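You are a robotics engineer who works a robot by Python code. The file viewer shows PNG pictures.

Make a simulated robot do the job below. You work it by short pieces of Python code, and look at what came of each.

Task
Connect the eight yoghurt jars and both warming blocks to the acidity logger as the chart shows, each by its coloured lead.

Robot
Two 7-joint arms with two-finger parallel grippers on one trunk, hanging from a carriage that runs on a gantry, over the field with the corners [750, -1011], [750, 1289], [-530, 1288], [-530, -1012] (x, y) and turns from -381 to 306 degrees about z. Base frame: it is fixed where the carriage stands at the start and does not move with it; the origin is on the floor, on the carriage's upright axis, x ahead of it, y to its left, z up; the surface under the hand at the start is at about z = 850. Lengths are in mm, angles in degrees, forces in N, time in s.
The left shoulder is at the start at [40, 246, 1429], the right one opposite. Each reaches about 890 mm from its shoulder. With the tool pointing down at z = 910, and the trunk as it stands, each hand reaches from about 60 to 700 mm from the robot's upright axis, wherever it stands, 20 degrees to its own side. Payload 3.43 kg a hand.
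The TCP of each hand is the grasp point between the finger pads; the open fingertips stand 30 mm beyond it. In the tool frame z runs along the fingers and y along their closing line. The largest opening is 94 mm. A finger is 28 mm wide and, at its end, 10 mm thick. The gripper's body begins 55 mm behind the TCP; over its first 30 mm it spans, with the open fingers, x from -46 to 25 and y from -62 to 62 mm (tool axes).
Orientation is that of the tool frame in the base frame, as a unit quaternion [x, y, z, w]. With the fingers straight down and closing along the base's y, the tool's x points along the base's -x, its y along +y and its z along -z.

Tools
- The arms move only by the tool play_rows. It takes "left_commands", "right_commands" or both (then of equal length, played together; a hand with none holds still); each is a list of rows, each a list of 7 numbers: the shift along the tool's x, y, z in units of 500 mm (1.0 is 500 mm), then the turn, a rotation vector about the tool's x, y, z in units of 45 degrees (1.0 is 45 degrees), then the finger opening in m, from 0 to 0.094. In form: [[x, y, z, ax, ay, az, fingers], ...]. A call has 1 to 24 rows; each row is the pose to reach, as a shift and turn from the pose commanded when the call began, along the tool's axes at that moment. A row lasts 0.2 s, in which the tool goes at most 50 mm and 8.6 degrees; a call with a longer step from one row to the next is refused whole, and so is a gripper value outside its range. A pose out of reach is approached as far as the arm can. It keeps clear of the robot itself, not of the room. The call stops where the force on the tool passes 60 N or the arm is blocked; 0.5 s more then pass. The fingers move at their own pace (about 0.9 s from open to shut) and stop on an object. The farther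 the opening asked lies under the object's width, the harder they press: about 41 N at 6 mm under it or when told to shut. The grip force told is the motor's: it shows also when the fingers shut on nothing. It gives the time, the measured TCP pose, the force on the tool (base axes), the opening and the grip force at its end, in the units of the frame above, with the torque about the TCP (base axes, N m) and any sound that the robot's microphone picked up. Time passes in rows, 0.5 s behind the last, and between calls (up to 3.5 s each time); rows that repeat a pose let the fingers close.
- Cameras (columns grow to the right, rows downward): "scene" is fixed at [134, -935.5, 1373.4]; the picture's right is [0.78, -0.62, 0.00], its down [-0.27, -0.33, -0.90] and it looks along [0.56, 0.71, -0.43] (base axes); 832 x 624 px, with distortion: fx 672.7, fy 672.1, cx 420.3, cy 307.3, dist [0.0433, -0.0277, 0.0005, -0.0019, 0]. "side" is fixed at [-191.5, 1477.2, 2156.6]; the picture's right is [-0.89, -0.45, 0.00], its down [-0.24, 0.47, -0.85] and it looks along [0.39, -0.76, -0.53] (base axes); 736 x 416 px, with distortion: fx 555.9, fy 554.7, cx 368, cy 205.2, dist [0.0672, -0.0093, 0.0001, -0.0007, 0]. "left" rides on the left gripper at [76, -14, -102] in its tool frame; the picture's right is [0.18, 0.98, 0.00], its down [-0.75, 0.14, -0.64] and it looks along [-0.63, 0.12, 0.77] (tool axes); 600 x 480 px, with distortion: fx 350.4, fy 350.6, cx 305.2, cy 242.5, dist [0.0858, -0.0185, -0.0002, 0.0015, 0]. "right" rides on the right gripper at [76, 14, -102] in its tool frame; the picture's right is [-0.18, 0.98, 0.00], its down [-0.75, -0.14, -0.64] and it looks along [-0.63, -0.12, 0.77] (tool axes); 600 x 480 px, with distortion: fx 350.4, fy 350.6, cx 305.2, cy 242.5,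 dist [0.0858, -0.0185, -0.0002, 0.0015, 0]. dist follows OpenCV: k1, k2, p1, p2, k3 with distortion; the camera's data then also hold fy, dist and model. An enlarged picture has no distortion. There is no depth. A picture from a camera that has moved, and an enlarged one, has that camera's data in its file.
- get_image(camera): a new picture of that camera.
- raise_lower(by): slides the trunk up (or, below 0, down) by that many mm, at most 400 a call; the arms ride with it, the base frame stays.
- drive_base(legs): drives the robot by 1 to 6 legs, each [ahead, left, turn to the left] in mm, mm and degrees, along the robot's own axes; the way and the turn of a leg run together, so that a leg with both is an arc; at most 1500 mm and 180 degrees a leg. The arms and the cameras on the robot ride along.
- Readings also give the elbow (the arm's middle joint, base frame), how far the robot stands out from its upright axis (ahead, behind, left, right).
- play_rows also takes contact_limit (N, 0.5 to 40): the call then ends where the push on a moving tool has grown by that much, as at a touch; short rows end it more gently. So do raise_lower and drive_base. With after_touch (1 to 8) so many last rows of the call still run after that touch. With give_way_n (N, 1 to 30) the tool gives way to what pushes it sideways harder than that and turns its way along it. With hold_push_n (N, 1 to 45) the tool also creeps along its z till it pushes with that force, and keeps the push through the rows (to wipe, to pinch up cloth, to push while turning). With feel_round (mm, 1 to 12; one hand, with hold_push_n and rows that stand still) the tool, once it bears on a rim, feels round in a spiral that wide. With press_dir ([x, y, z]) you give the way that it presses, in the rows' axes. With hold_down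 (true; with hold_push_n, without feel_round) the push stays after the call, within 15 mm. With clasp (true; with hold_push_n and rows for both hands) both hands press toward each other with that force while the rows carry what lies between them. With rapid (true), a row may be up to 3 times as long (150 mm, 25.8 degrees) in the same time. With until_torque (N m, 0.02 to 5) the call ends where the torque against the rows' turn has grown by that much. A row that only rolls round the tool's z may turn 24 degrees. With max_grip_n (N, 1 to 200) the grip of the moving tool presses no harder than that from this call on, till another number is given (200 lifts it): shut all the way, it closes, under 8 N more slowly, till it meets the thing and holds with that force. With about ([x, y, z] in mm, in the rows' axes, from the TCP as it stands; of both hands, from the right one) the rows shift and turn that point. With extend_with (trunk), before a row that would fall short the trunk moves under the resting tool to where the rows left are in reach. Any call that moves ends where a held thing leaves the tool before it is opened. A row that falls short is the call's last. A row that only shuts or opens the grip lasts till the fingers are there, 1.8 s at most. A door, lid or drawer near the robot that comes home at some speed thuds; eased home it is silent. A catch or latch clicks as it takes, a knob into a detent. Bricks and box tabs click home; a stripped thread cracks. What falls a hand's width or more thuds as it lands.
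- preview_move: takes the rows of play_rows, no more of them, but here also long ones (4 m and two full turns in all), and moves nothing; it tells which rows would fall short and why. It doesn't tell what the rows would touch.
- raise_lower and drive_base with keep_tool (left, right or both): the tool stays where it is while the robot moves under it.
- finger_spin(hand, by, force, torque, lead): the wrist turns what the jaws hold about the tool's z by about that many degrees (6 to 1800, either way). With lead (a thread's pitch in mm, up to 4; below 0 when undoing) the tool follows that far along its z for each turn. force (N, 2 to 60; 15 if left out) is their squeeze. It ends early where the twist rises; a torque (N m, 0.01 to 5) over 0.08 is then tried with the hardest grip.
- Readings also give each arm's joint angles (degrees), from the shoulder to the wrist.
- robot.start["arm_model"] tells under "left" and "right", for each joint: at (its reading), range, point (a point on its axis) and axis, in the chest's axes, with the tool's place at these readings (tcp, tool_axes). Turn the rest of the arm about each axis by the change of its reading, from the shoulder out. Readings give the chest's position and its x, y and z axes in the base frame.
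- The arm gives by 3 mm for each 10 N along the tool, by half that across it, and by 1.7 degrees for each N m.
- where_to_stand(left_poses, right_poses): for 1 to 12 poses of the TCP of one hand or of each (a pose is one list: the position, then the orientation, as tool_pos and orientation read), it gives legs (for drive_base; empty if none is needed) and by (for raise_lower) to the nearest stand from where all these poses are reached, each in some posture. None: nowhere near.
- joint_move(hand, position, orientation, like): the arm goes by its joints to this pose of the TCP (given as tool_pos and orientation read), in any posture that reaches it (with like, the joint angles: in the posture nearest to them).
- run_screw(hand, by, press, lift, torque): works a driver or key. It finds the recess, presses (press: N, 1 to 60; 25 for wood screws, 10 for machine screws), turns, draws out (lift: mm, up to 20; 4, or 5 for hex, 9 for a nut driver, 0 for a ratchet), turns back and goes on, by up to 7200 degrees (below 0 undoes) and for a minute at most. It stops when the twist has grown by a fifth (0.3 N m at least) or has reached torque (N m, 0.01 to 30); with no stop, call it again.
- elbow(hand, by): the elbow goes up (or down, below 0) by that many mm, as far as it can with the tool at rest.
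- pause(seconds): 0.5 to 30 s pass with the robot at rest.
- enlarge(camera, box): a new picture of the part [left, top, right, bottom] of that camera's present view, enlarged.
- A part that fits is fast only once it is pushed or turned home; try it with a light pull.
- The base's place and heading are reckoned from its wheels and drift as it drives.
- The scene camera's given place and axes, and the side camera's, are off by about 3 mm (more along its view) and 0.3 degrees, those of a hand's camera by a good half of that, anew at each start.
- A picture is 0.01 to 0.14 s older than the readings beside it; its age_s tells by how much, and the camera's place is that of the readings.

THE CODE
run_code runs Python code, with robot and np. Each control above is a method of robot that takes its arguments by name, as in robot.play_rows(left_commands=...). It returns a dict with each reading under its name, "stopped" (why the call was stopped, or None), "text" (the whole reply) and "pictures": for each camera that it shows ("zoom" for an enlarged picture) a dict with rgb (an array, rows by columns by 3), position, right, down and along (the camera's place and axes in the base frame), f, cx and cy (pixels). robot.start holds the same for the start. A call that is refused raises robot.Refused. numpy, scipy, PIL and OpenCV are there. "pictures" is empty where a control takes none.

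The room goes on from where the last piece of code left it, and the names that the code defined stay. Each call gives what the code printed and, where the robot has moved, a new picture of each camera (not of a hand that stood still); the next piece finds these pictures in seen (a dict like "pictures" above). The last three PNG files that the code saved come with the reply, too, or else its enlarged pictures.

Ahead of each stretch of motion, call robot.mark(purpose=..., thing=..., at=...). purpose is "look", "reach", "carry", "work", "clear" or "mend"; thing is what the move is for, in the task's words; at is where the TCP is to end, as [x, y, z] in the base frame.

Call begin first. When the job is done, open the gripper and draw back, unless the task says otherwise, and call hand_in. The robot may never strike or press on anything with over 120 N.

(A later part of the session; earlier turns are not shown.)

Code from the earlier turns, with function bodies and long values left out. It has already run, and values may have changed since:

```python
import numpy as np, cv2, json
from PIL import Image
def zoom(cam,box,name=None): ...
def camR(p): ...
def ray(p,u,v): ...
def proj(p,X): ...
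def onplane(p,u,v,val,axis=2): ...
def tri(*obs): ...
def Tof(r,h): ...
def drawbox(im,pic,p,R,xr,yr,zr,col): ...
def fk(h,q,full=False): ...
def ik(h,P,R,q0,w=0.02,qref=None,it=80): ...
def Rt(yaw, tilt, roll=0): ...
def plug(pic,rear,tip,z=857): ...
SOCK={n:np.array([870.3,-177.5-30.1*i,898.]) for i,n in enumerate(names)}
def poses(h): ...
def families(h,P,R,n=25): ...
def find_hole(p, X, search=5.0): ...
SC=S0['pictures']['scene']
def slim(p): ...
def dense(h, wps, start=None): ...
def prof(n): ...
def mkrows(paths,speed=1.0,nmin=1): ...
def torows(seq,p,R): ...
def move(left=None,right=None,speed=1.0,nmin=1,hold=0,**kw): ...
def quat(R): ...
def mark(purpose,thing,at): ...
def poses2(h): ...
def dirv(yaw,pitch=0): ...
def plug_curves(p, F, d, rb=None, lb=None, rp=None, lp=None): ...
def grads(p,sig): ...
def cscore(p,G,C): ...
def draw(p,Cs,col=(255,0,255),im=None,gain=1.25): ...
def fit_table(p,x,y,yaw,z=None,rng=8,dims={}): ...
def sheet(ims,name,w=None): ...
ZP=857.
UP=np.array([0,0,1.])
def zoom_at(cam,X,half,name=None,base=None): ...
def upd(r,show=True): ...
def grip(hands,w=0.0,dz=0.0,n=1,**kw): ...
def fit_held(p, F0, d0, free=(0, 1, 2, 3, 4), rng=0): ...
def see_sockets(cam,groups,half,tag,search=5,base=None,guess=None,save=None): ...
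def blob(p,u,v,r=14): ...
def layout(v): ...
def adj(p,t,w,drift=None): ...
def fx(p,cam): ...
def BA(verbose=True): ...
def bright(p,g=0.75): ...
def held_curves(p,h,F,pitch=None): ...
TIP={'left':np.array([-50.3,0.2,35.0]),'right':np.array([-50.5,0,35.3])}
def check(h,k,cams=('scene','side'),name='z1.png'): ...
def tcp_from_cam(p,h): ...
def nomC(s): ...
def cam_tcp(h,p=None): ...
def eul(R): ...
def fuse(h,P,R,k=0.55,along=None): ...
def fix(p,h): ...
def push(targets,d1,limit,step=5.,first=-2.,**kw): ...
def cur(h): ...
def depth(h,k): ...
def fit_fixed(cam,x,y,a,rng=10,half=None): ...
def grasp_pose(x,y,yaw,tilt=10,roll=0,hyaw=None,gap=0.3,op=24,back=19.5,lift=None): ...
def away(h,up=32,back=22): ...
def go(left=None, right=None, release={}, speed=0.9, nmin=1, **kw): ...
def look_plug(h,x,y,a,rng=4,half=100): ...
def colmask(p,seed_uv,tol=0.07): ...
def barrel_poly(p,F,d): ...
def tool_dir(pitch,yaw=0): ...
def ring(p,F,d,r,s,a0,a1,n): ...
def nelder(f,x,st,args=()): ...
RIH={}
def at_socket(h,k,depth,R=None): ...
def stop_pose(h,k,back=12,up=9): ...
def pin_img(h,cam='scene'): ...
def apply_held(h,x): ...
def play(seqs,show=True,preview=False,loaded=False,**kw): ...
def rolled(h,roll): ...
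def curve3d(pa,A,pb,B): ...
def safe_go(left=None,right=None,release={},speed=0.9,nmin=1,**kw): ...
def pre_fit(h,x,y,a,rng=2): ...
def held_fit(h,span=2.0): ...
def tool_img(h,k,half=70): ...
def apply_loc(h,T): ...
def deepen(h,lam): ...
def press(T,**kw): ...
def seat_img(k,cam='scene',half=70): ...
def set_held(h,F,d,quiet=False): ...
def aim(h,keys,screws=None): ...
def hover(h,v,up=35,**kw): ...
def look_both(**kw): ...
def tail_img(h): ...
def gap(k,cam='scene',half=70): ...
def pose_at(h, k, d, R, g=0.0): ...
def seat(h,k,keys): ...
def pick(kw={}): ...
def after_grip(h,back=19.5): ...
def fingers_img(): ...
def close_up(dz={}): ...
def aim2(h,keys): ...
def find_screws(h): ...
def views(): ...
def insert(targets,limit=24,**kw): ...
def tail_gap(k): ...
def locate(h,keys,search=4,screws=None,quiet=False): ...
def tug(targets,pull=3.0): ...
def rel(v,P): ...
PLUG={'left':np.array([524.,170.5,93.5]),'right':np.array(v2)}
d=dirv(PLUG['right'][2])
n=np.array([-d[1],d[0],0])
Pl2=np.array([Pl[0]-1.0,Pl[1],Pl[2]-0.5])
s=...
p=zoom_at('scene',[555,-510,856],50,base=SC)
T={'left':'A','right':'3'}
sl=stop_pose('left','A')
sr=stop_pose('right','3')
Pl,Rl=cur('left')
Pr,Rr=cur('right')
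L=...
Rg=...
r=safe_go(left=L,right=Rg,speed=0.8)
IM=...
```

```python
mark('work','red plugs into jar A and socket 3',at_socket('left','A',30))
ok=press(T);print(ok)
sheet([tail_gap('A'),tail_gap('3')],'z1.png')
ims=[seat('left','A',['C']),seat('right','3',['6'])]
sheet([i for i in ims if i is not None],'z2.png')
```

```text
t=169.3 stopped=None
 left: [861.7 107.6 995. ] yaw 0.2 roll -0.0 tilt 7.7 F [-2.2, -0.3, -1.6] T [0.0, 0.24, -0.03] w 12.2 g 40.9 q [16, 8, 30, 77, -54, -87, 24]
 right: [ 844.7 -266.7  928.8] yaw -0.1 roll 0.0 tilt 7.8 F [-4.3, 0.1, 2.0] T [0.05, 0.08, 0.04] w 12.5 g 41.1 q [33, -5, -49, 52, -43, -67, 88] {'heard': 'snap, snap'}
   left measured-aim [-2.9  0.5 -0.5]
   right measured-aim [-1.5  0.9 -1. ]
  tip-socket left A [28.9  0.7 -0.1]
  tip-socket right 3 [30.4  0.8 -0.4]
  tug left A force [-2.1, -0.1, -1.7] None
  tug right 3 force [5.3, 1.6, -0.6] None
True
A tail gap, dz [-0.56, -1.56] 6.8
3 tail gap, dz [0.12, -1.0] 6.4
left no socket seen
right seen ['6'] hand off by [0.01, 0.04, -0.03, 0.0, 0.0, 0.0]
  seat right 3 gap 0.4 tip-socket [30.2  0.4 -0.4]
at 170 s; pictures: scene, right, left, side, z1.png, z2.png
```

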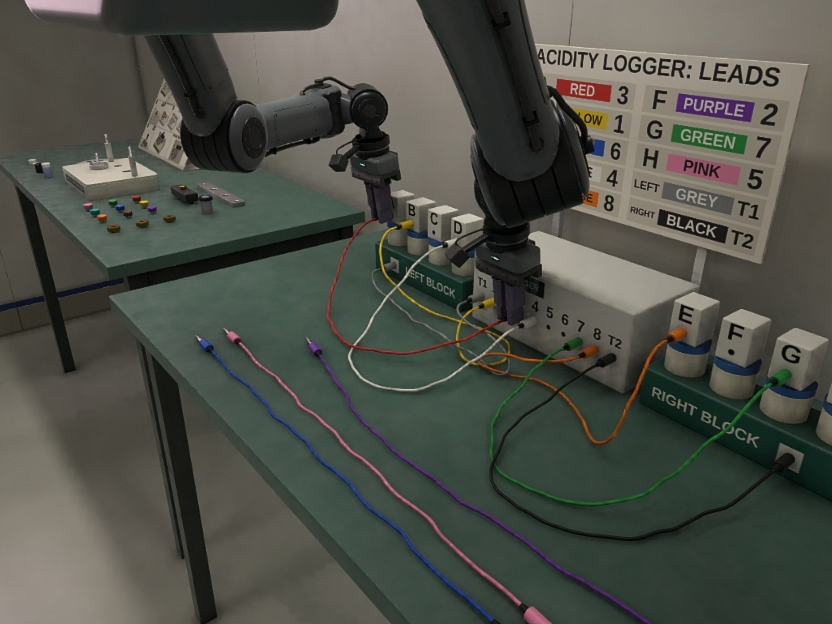

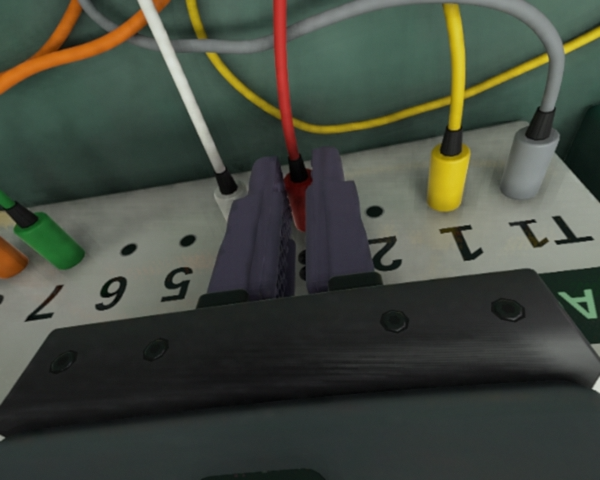

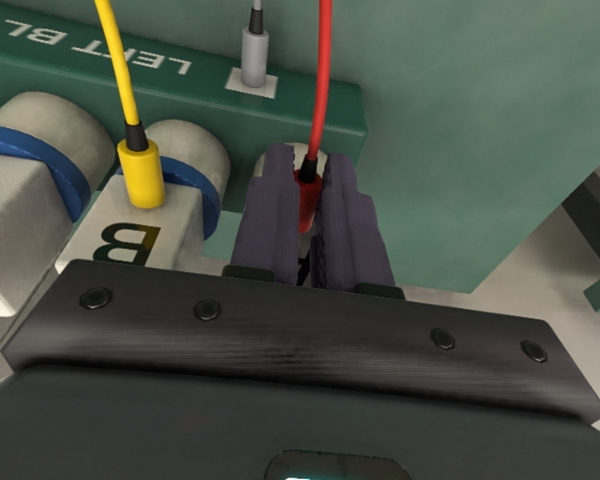

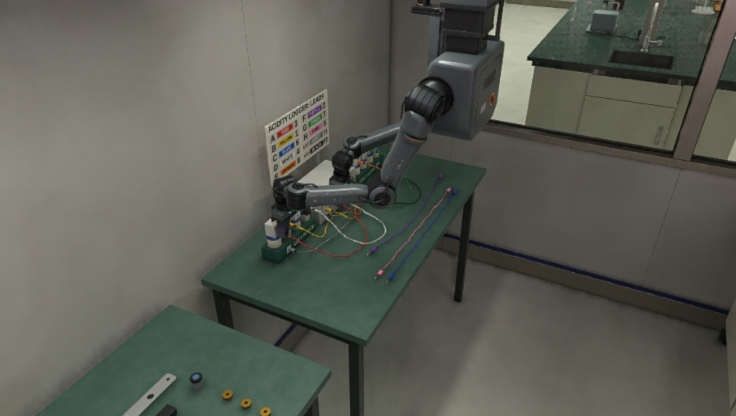

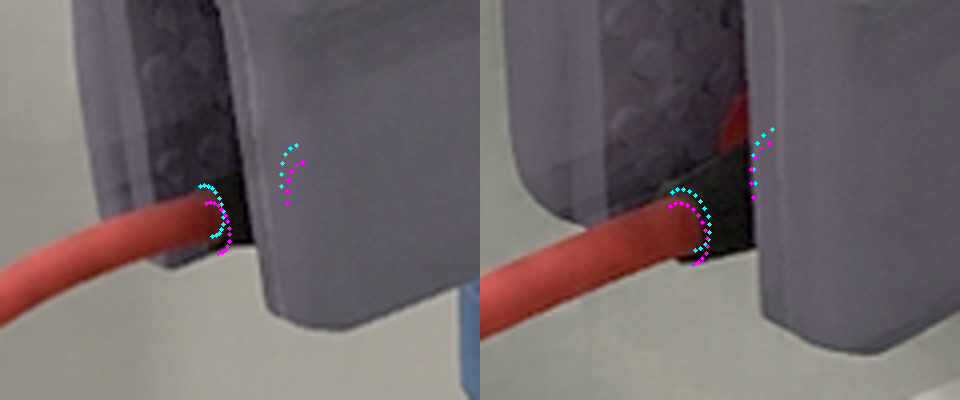

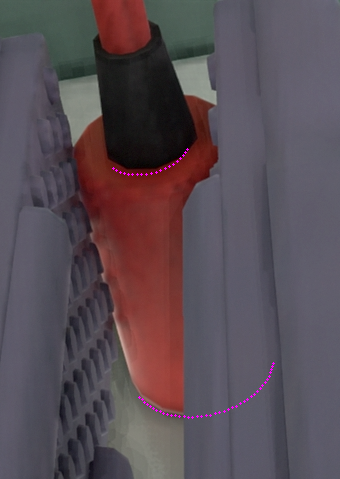

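```python
Pl,Rl=cur('left');Pr,Rr=cur('right')
mark('work','red plug in jar A',Pl+[2.5,0,0.6])
s={'right':[(Pr+[0.6,0,0.2],Rr,0.020)]*5,'left':[(Pl,Rl,0.0)]*3+[(Pl+[2.0,0,0.7],Rl,0.0),(Pl+[3.5,0,1.2],Rl,0.0)]}
r=play(s,loaded=True,show=False);print(r['left_force'],r['right_force'],r['right_width'],r.get('heard'),depth('left','A'))
tug({'left':'A'});print(depth('left','A'))
sheet([tail_gap('A'),tail_gap('3')],'z1.png')
p=fix(robot.get_image(camera='scene')['pictures']['scene'],'scene')
print(onplane(p,311,344,ZP),onplane(p,319,353,ZP))
```

```text
[-3.1, 1.1, -3.1] [0.5, 0.1, 0.5] 20.5 None [29.1  0.6  0.2]
  tug left A force [1.9, 1.0, -3.5] None
[29.   0.2  0.3]
A tail gap, dz [-0.69, -1.25] 6.9
3 tail gap, dz [0.58, -0.27] 6.6
[592.4 -75.5 857. ] [ 587.2 -109.1  857. ]
at 173 s; pictures: scene, right, side, z1.png
```

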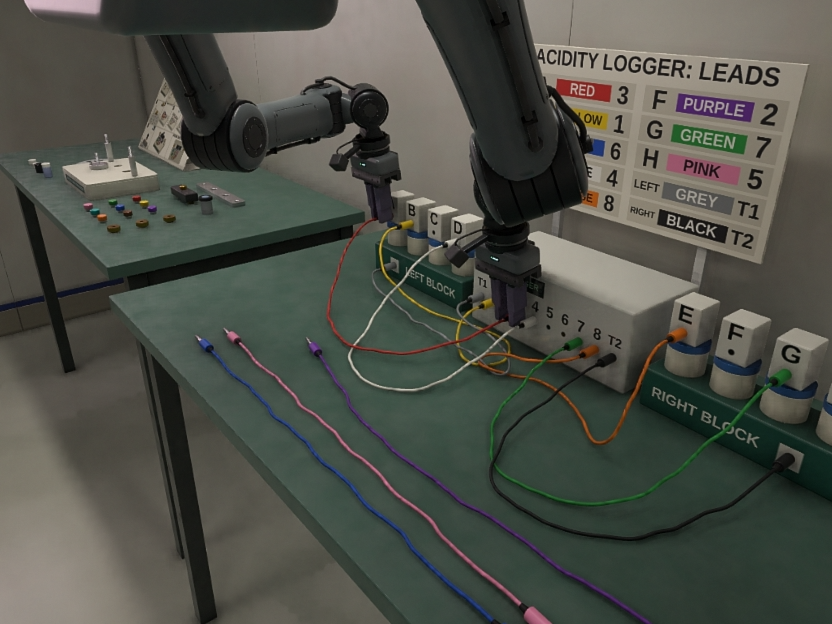

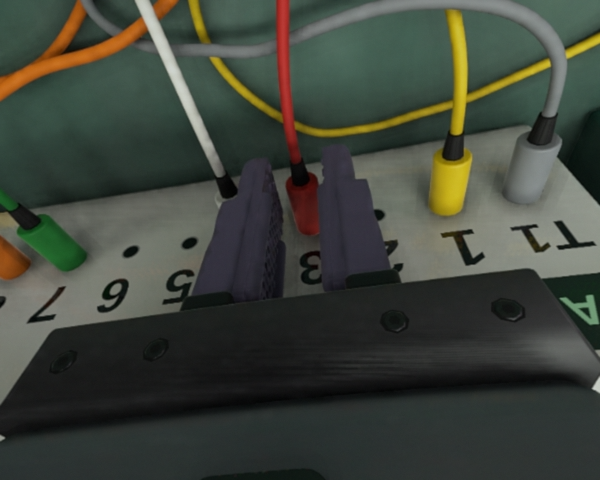

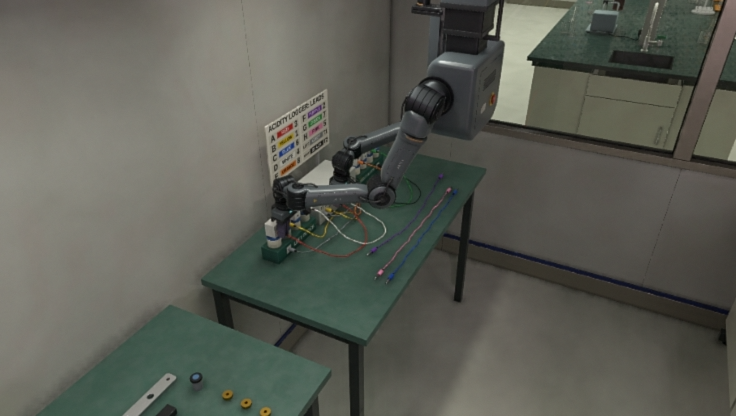

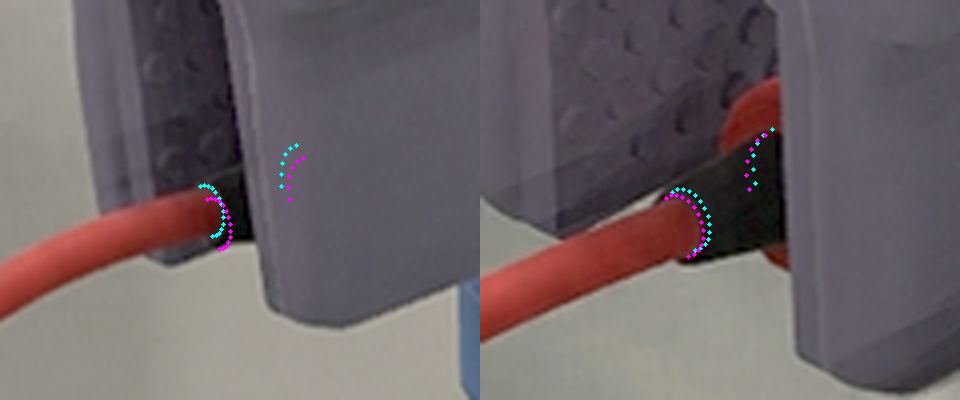

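```python
p=zoom_at('scene',SOCK['A']+[-5,0,0],70,base=SC);u,v=proj(p,SOCK['A']).astype(int)
a=cv2.resize(bright(p,0.7)[v-45:v+45,u-60:u+60],None,fx=5,fy=5,interpolation=cv2.INTER_CUBIC)
for q in proj(p,ring(p,SOCK['A'],np.array([1.,0,0]),6.8,0,-100,100,14)): cv2.circle(a,tuple(np.round((q-[u-60,v-45]+.5)*5).astype(int)),2,(255,0,255),-1)
b=bright(zoom_at('left',SOCK['A']+[-4,0,4],45))
sheet([a,b],'z1.png')
v1,i1,_=fit_fixed('scene',592,-78,80);v3,i3,_=fit_fixed('side',548,-783,-91)
print(v1,v3);sheet([i1,i3],'z2.png')
```

```text
[591.5 -82.6  77.6] [ 556.1 -773.2  -80.3]
at 173 s; pictures: z1.png, z2.png
```

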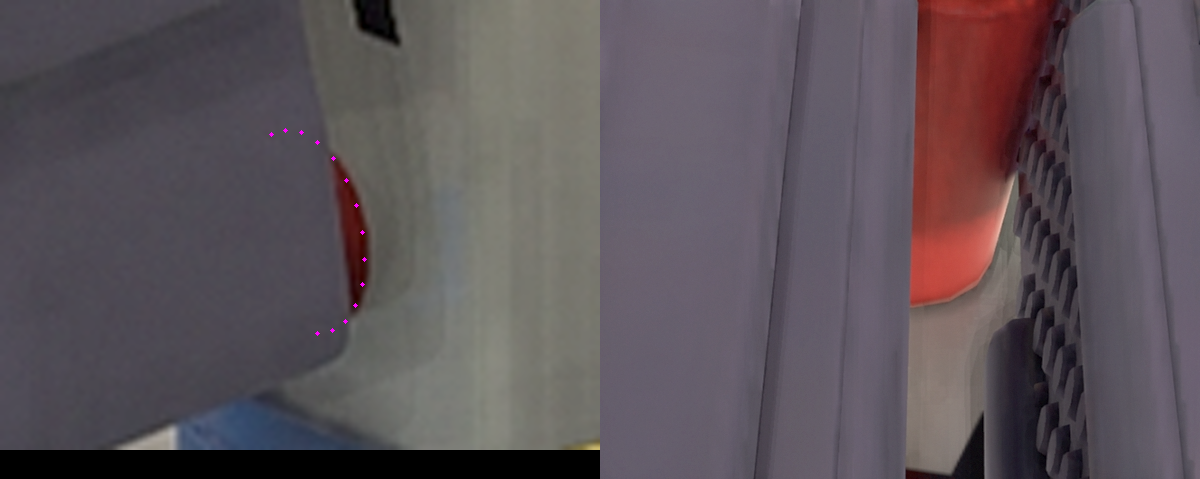

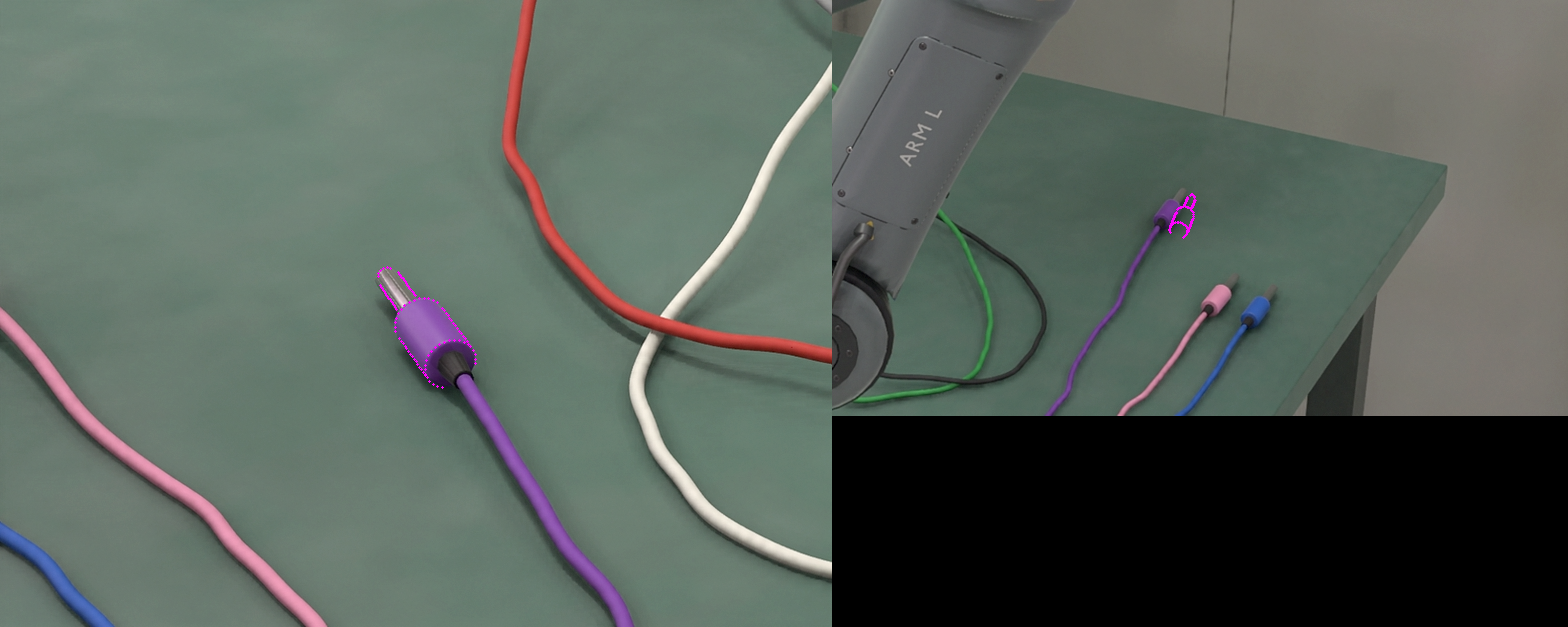

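```python
_,_,p=fit_fixed('side',548,-783,-91)
X=onplane(p,1170-832,207,ZP);print(X)
v3,i3,_=fit_fixed('side',X[0],X[1],-85,rng=6)
v4,i4,_=fit_fixed('side',489,-672,-92,rng=8);v5,i5,_=fit_fixed('side',457,-670,-91,rng=8)
print(v3,v4,v5);sheet([i3,i4],'z2.png')
```

```text
[ 570.4 -779.2  857. ]
[ 569.4 -779.3  -87.3] [ 488.5 -671.8  -91. ] [ 456.8 -667.5  -90.1]
at 173 s; pictures: z2.png
```

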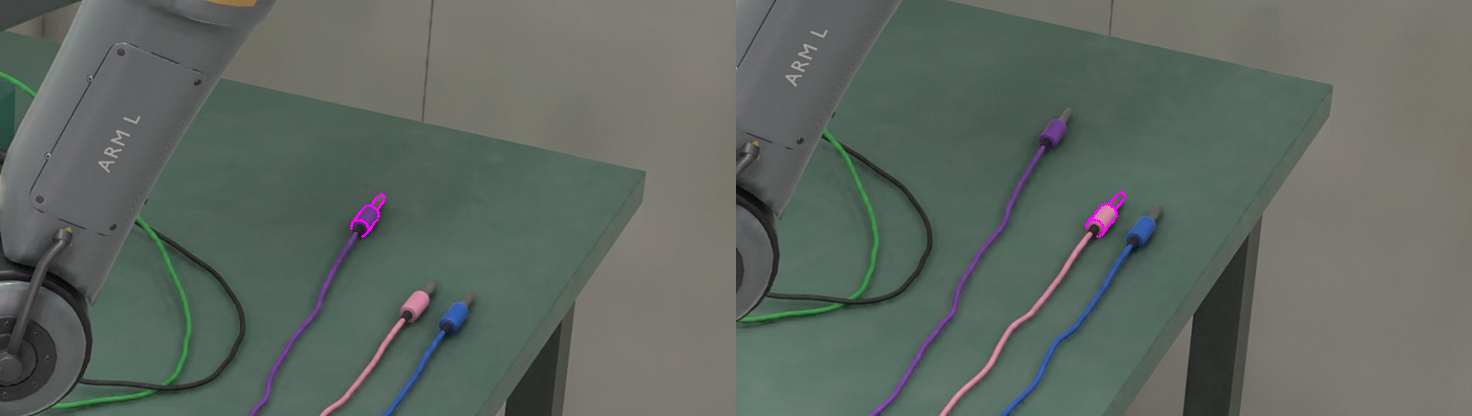

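```python
PLUG={'left':np.array([592.,-81,77.6]),'right':np.array([569.4,-779.3,-87.3])}
hl=hover('left',PLUG['left'],tilt=8);hr=hover('right',PLUG['right'],tilt=8)
mark('reach','purple lead',hl[0])
L=away('left',26,22)+[(np.array([740,35,1020.]),Rt(25,8)),(np.array([640,-60,975.]),Rt(58,8)),(np.array([595,-98,940.]),Rt(74,8)),(*hl,0.026)]
Rg=away('right',38,22)+[(np.array([740,-420,990.]),Rt(-22,8)),(np.array([630,-650,975.]),Rt(-62,8)),(np.array([577,-745,942.]),Rt(-83,8)),(*hr,0.026)]
r=safe_go(left=L,right=Rg,release={'left':0.022})
if r is not None:
    look_both(rng=7)
```

```text
t=177.6 stopped=None
 left: [ 586.7 -103.9  917.2] yaw 77.5 roll 0.1 tilt 7.9 F [-0.8, -0.4, -0.1] T [0.01, 0.0, 0.01] w 26.6 g 0.2 q [-25, 25, -23, 113, -21, -82, 130]
 right: [ 567.6 -756.1  915.5] yaw -87.1 roll 0.1 tilt 8.0 F [-0.9, -0.6, -0.6] T [0.01, -0.03, 0.01] w 25.6 g 0.1 q [-29, 5, 32, 106, -45, -74, 105] 
   left measured-aim [0.1 0.1 0.5]
   right measured-aim [ 0.2  0.4 -1.1]
left plug [592.7 -81.   78.1] was [592.  -81.   77.6]
right plug [ 568.7 -779.5  -87.8] was [ 569.4 -779.3  -87.3]
at 178 s; pictures: scene, right, left, side, z1.png
```

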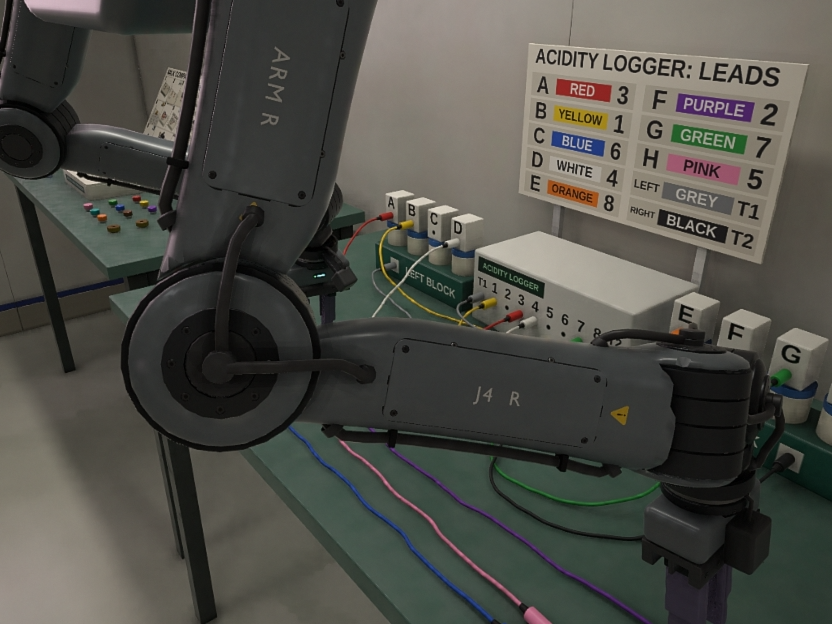

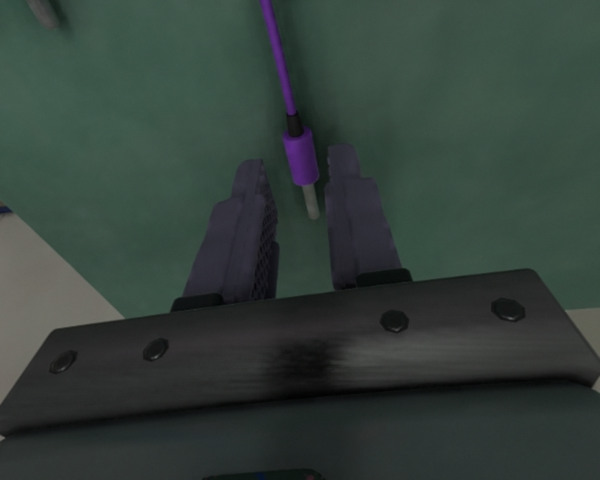

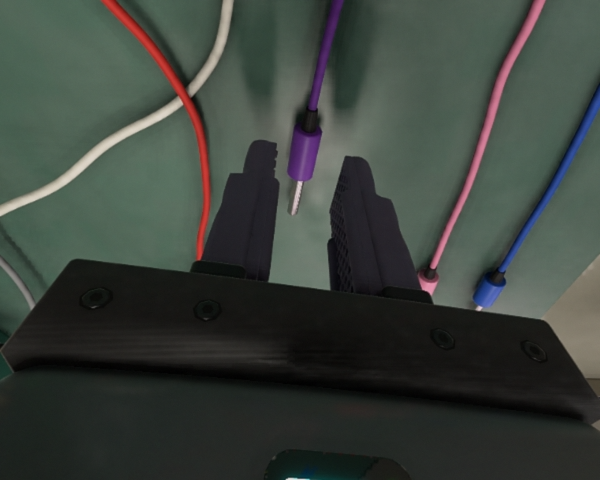

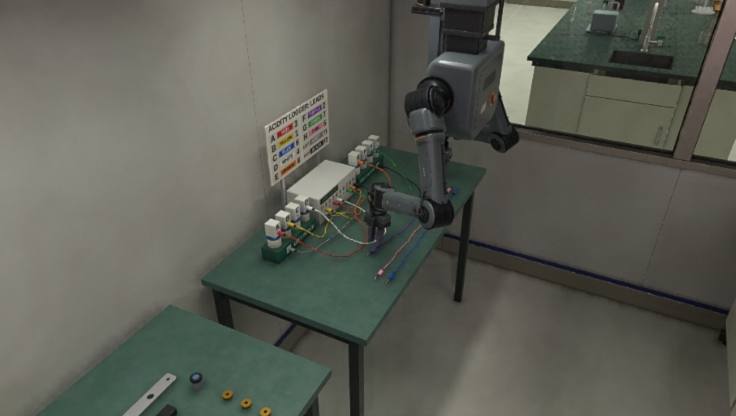

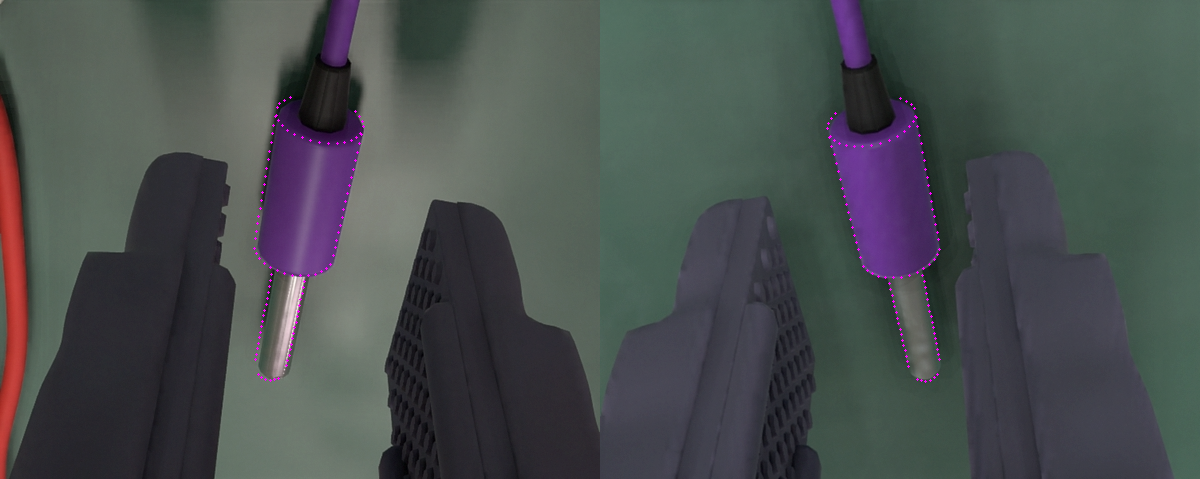

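```python
sheet([gap('A'),gap('3')],'z2.png')
mark('reach','purple lead',grasp_pose(*PLUG['left'],tilt=8,gap=0,back=20)[0])
if pick(): print(close_up())
```

```text
A scene gap [-0.22, -0.08, -0.12] score 7.47
3 scene gap [0.56, -0.13, -0.09] score 6.21
t=180.3 stopped=None
 left: [ 588.2 -104.3  882.3] yaw 78.1 roll 0.1 tilt 7.9 F [-0.5, -0.3, -0.5] T [0.04, -0.06, 0.01] w 26.6 g 0.1 q [-21, 27, -29, 106, -21, -76, 135]
 right: [ 567.  -756.4  883.1] yaw -88.1 roll 0.0 tilt 7.9 F [-0.4, 0.0, -1.0] T [0.02, 0.04, -0.03] w 25.6 g 0.1 q [-30, 10, 25, 100, -36, -68, 105] 
   left measured-aim [0.6 0.  0.4]
   right measured-aim [0.1 0.4 1.4]
widths {'left': (12.6, [0.0, -0.3, 0.3]), 'right': (12.3, [0.7, 0.6, -0.4])}
left held shift -0.7 pitch -0.53
left tip [-49.7   0.1  33.2] pitch 7.9
left tip [-49.6   0.1  32.9] pitch 7.9
right held shift 0.59 pitch -2.98
right tip [-50.6   0.   34.1] pitch 8.0
right tip [-50.1   0.   33.2] pitch 8.0
True
at 181 s; pictures: scene, right, left, side, z2.png, z1.png
```

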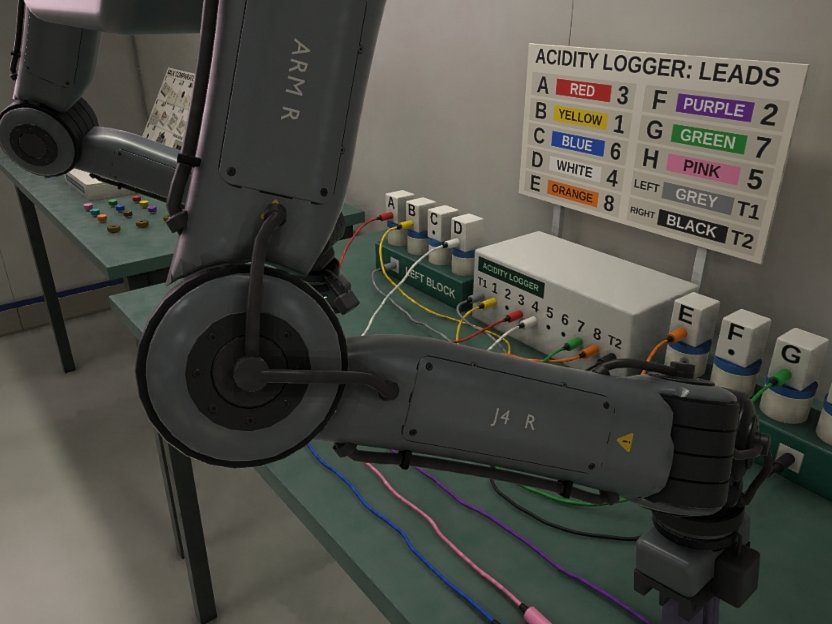

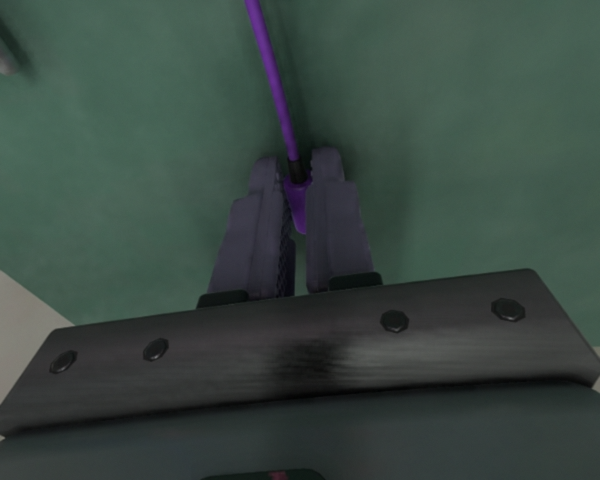

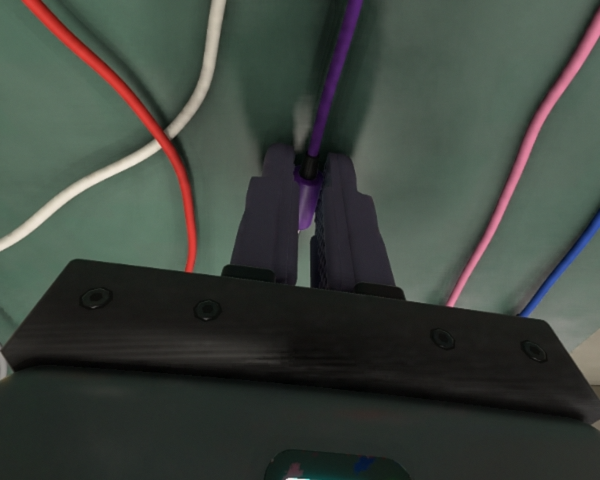

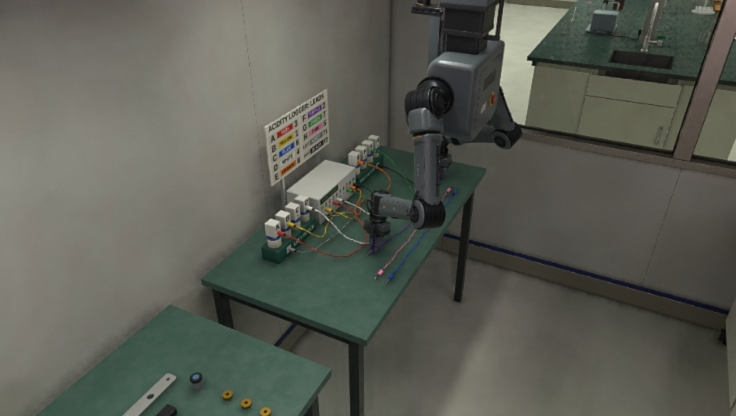

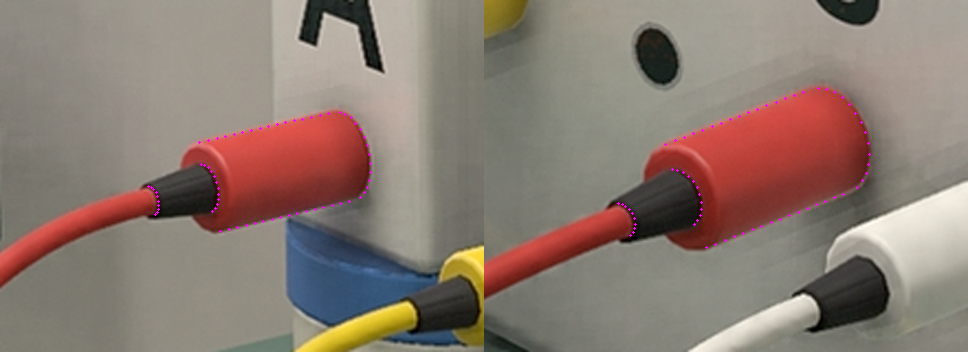

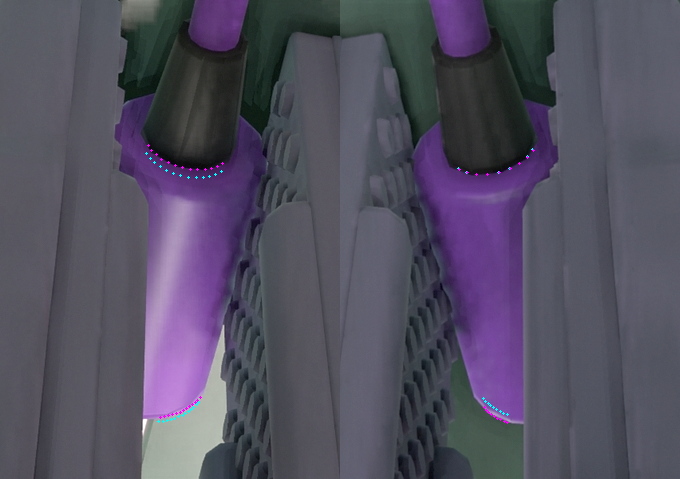

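```python
T={'left':'2','right':'F'}
sl=stop_pose('left','2');sr=stop_pose('right','F')
mark('carry','purple lead to socket 2 and jar F',sl[0])
Pl,Rl=cur('left');Pr,Rr=cur('right')
L=[(Pl+[0,-2,24],Rl),(np.array([625,-140,960.]),Rt(52,8)),(np.array([700,-205,972.]),Rt(20,8)),(sl[0]+[-35,3,16],Rt(3,8)),sl]
Rg=[(Pr+[0,2,24],Rr),(np.array([612,-715,965.]),Rt(-58,8)),(np.array([705,-635,1003.]),Rt(-22,8)),(sr[0]+[-35,-4,4],Rt(-3,8)),sr]
r=safe_go(left=L,right=Rg,speed=0.8)
if r is not None:
    IM={'left':aim2('left',['5','6']),'right':aim2('right',['H'])};views()
```

```text
t=184.9 stopped=None
 left: [ 803.1 -235.9  936.4] yaw -0.0 roll 0.0 tilt 8.0 F [-0.2, 0.4, 0.0] T [0.05, -0.02, 0.02] w 12.6 g 41.2 q [14, 9, -30, 81, -51, -77, 80]
 right: [ 820.4 -597.8 1003.9] yaw 0.2 roll 0.1 tilt 7.8 F [0.0, -0.1, 0.3] T [0.0, 0.01, -0.02] w 12.3 g 41.3 q [8, -4, 21, 93, -66, -94, 44] 
   left measured-aim [-0.8  0.3  0.7]
   right measured-aim [-0.7  1.4 -0.9]
left screws shifted by [-0.52, -2.15] contrast 1.44
left seen ['5', '6'] hand off by [0.47, 0.91, -0.92, 0.03, 0.01, 0.02]
left held shift -0.09 pitch 0.38
right screws shifted by [-0.35, 1.22] contrast 2.93
right seen ['H'] hand off by [-0.54, -0.1, -1.17, 0.03, 0.02, -0.01]
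right held shift 0.08 pitch -0.77
at 185 s; pictures: scene, right, left, side, z2.png
```

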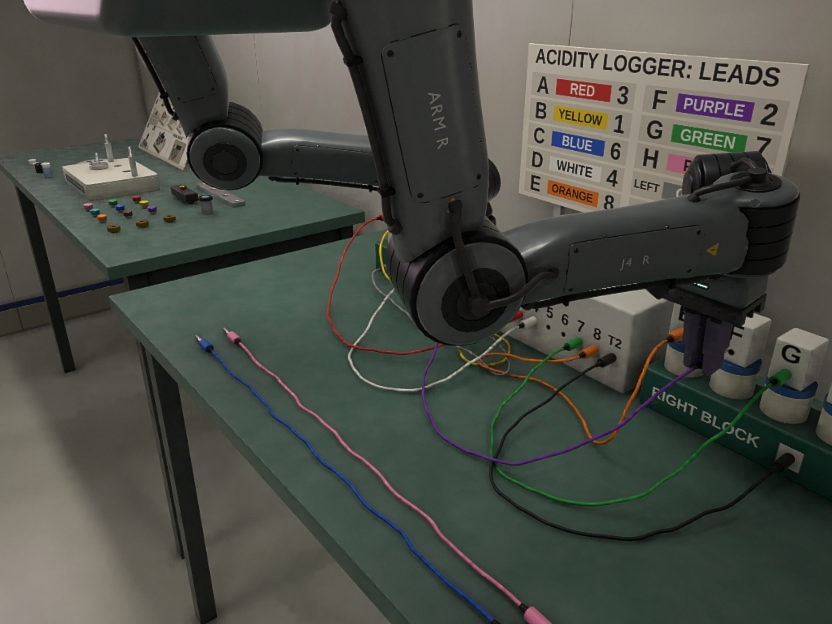

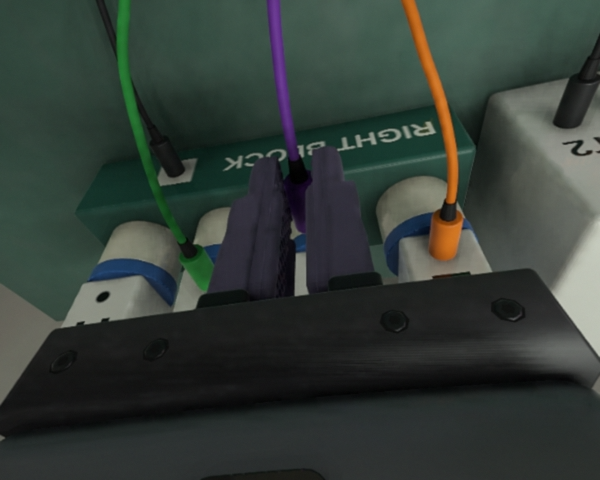

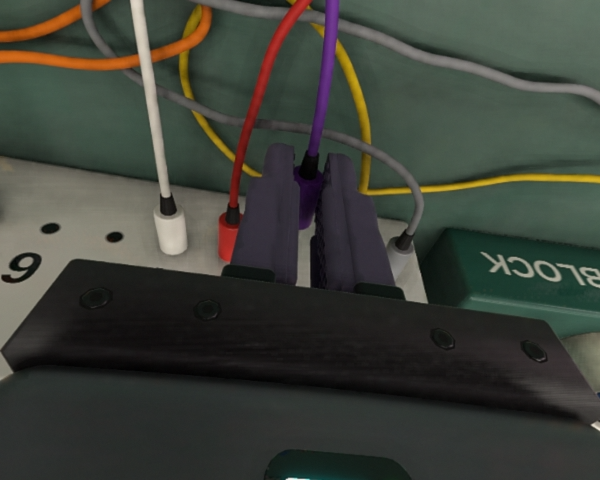

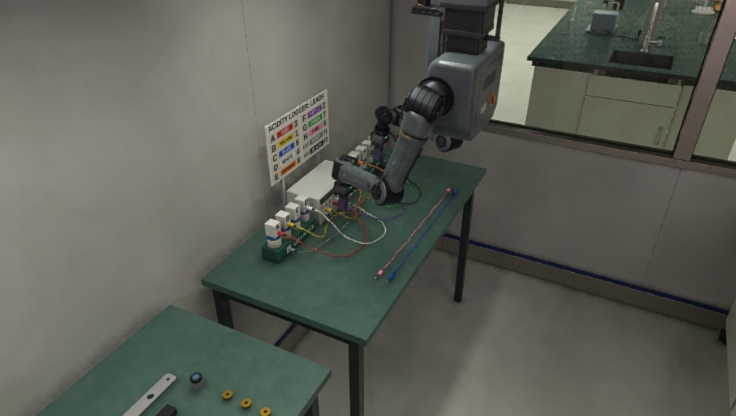

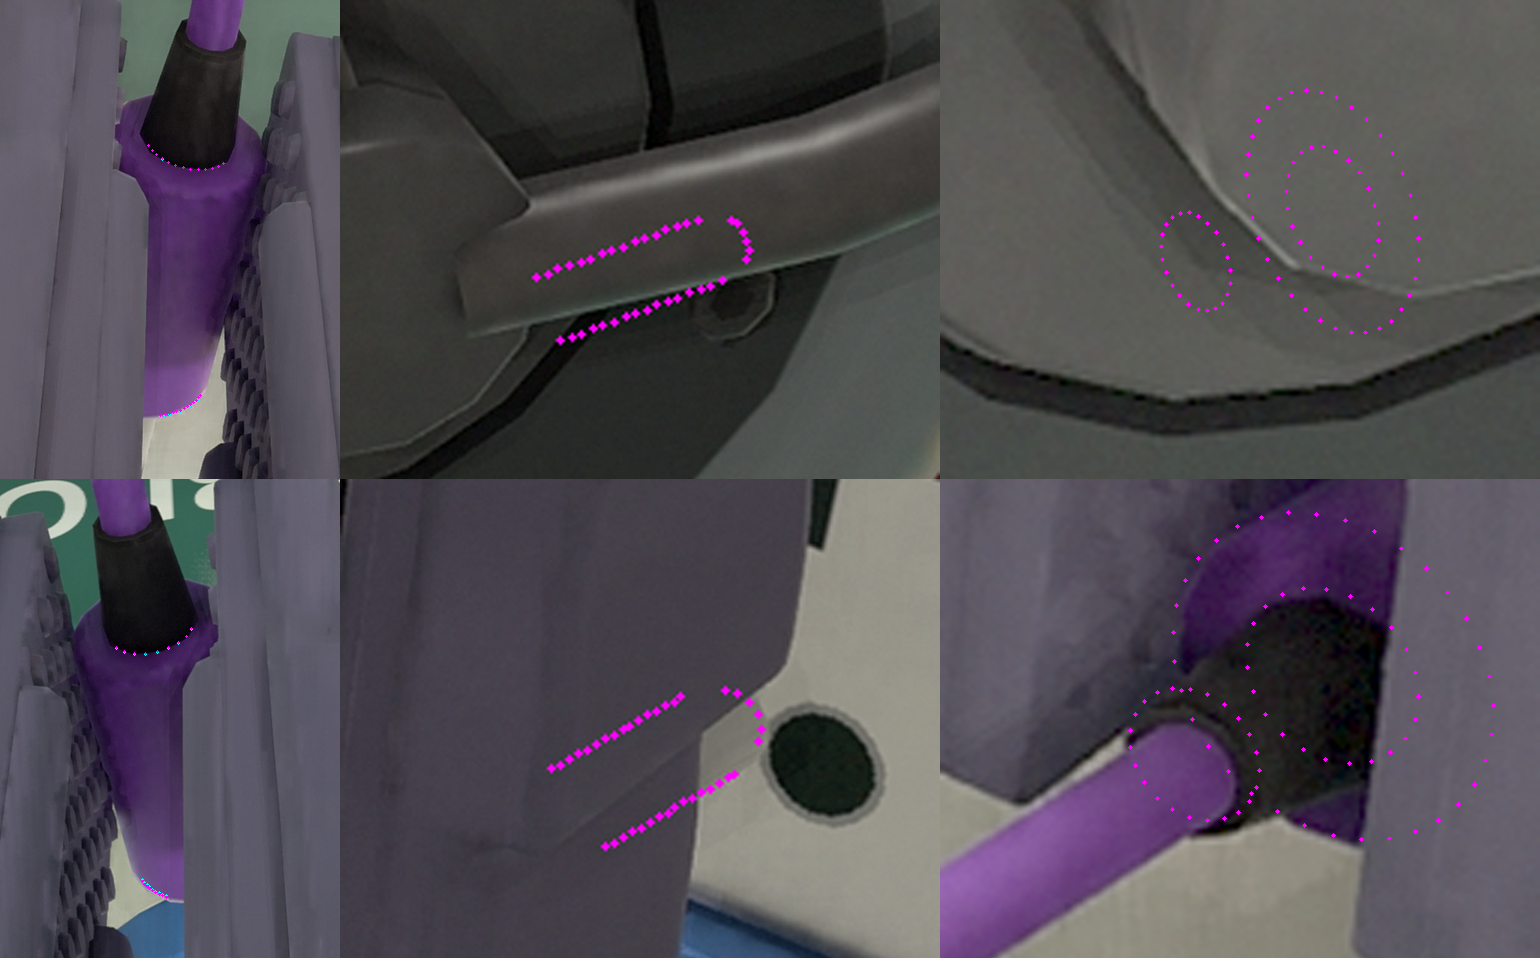

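```python
deepen('right',0.3)
mark('work','purple plugs into socket 2 and jar F',at_socket('left','2',30))
r=insert(T)
okk=(not r['stopped']) and str(r.get('heard')).count('snap')==2
if okk: tug(T,pull=2.5)
sheet([tail_gap('2'),tail_gap('F')],'z1.png')
ims=[seat('left','2',['5','6']),seat('right','F',['H'])]
ims=[i for i in ims if i is not None]
if ims: sheet(ims,'z2.png')
```

```text
right tip [-50.2   0.   33.5] pitch 8.0
t=188.8 stopped=None
 left: [ 846.1 -236.8  926.4] yaw 0.3 roll 0.4 tilt 7.5 F [-2.5, 2.4, -4.1] T [0.04, 0.23, 0.06] w 12.6 g 41.0 q [21, 7, -32, 70, -47, -73, 76]
 right: [ 863.7 -598.3  996.6] yaw -0.0 roll 0.0 tilt 7.7 F [-3.6, -0.3, 0.9] T [0.0, 0.2, -0.01] w 12.3 g 41.4 q [14, 3, 14, 83, -60, -89, 46] {'heard': 'snap, snap'}
   left measured-aim [-2.   0.2 -0.3]
   right measured-aim [-1.7  0.7 -0. ]
  tip-socket left 2 [29.8  0.6 -0.1]
  tip-socket right F [30.2  0.6  0.3]
  tug left 2 force [1.6, 1.9, -2.6] None
  tug right F force [2.8, -1.9, -2.6] None
2 tail gap, dz [-1.15, -0.1] 2.7
F tail gap, dz [0.78, -1.13] 7.6
left seen ['5'] hand off by [-0.33, 0.11, -0.38, 0.01, 0.0, -0.01]
  seat left 2 gap 0.0 tip-socket [30.2  0.2 -0.3]
right seen ['H'] hand off by [-0.41, -0.25, -0.09, 0.0, 0.0, -0.01]
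  seat right F gap 0.6 tip-socket [29.8  0.2 -0.4]
at 189 s; pictures: scene, right, left, side, z1.png, z2.png
```

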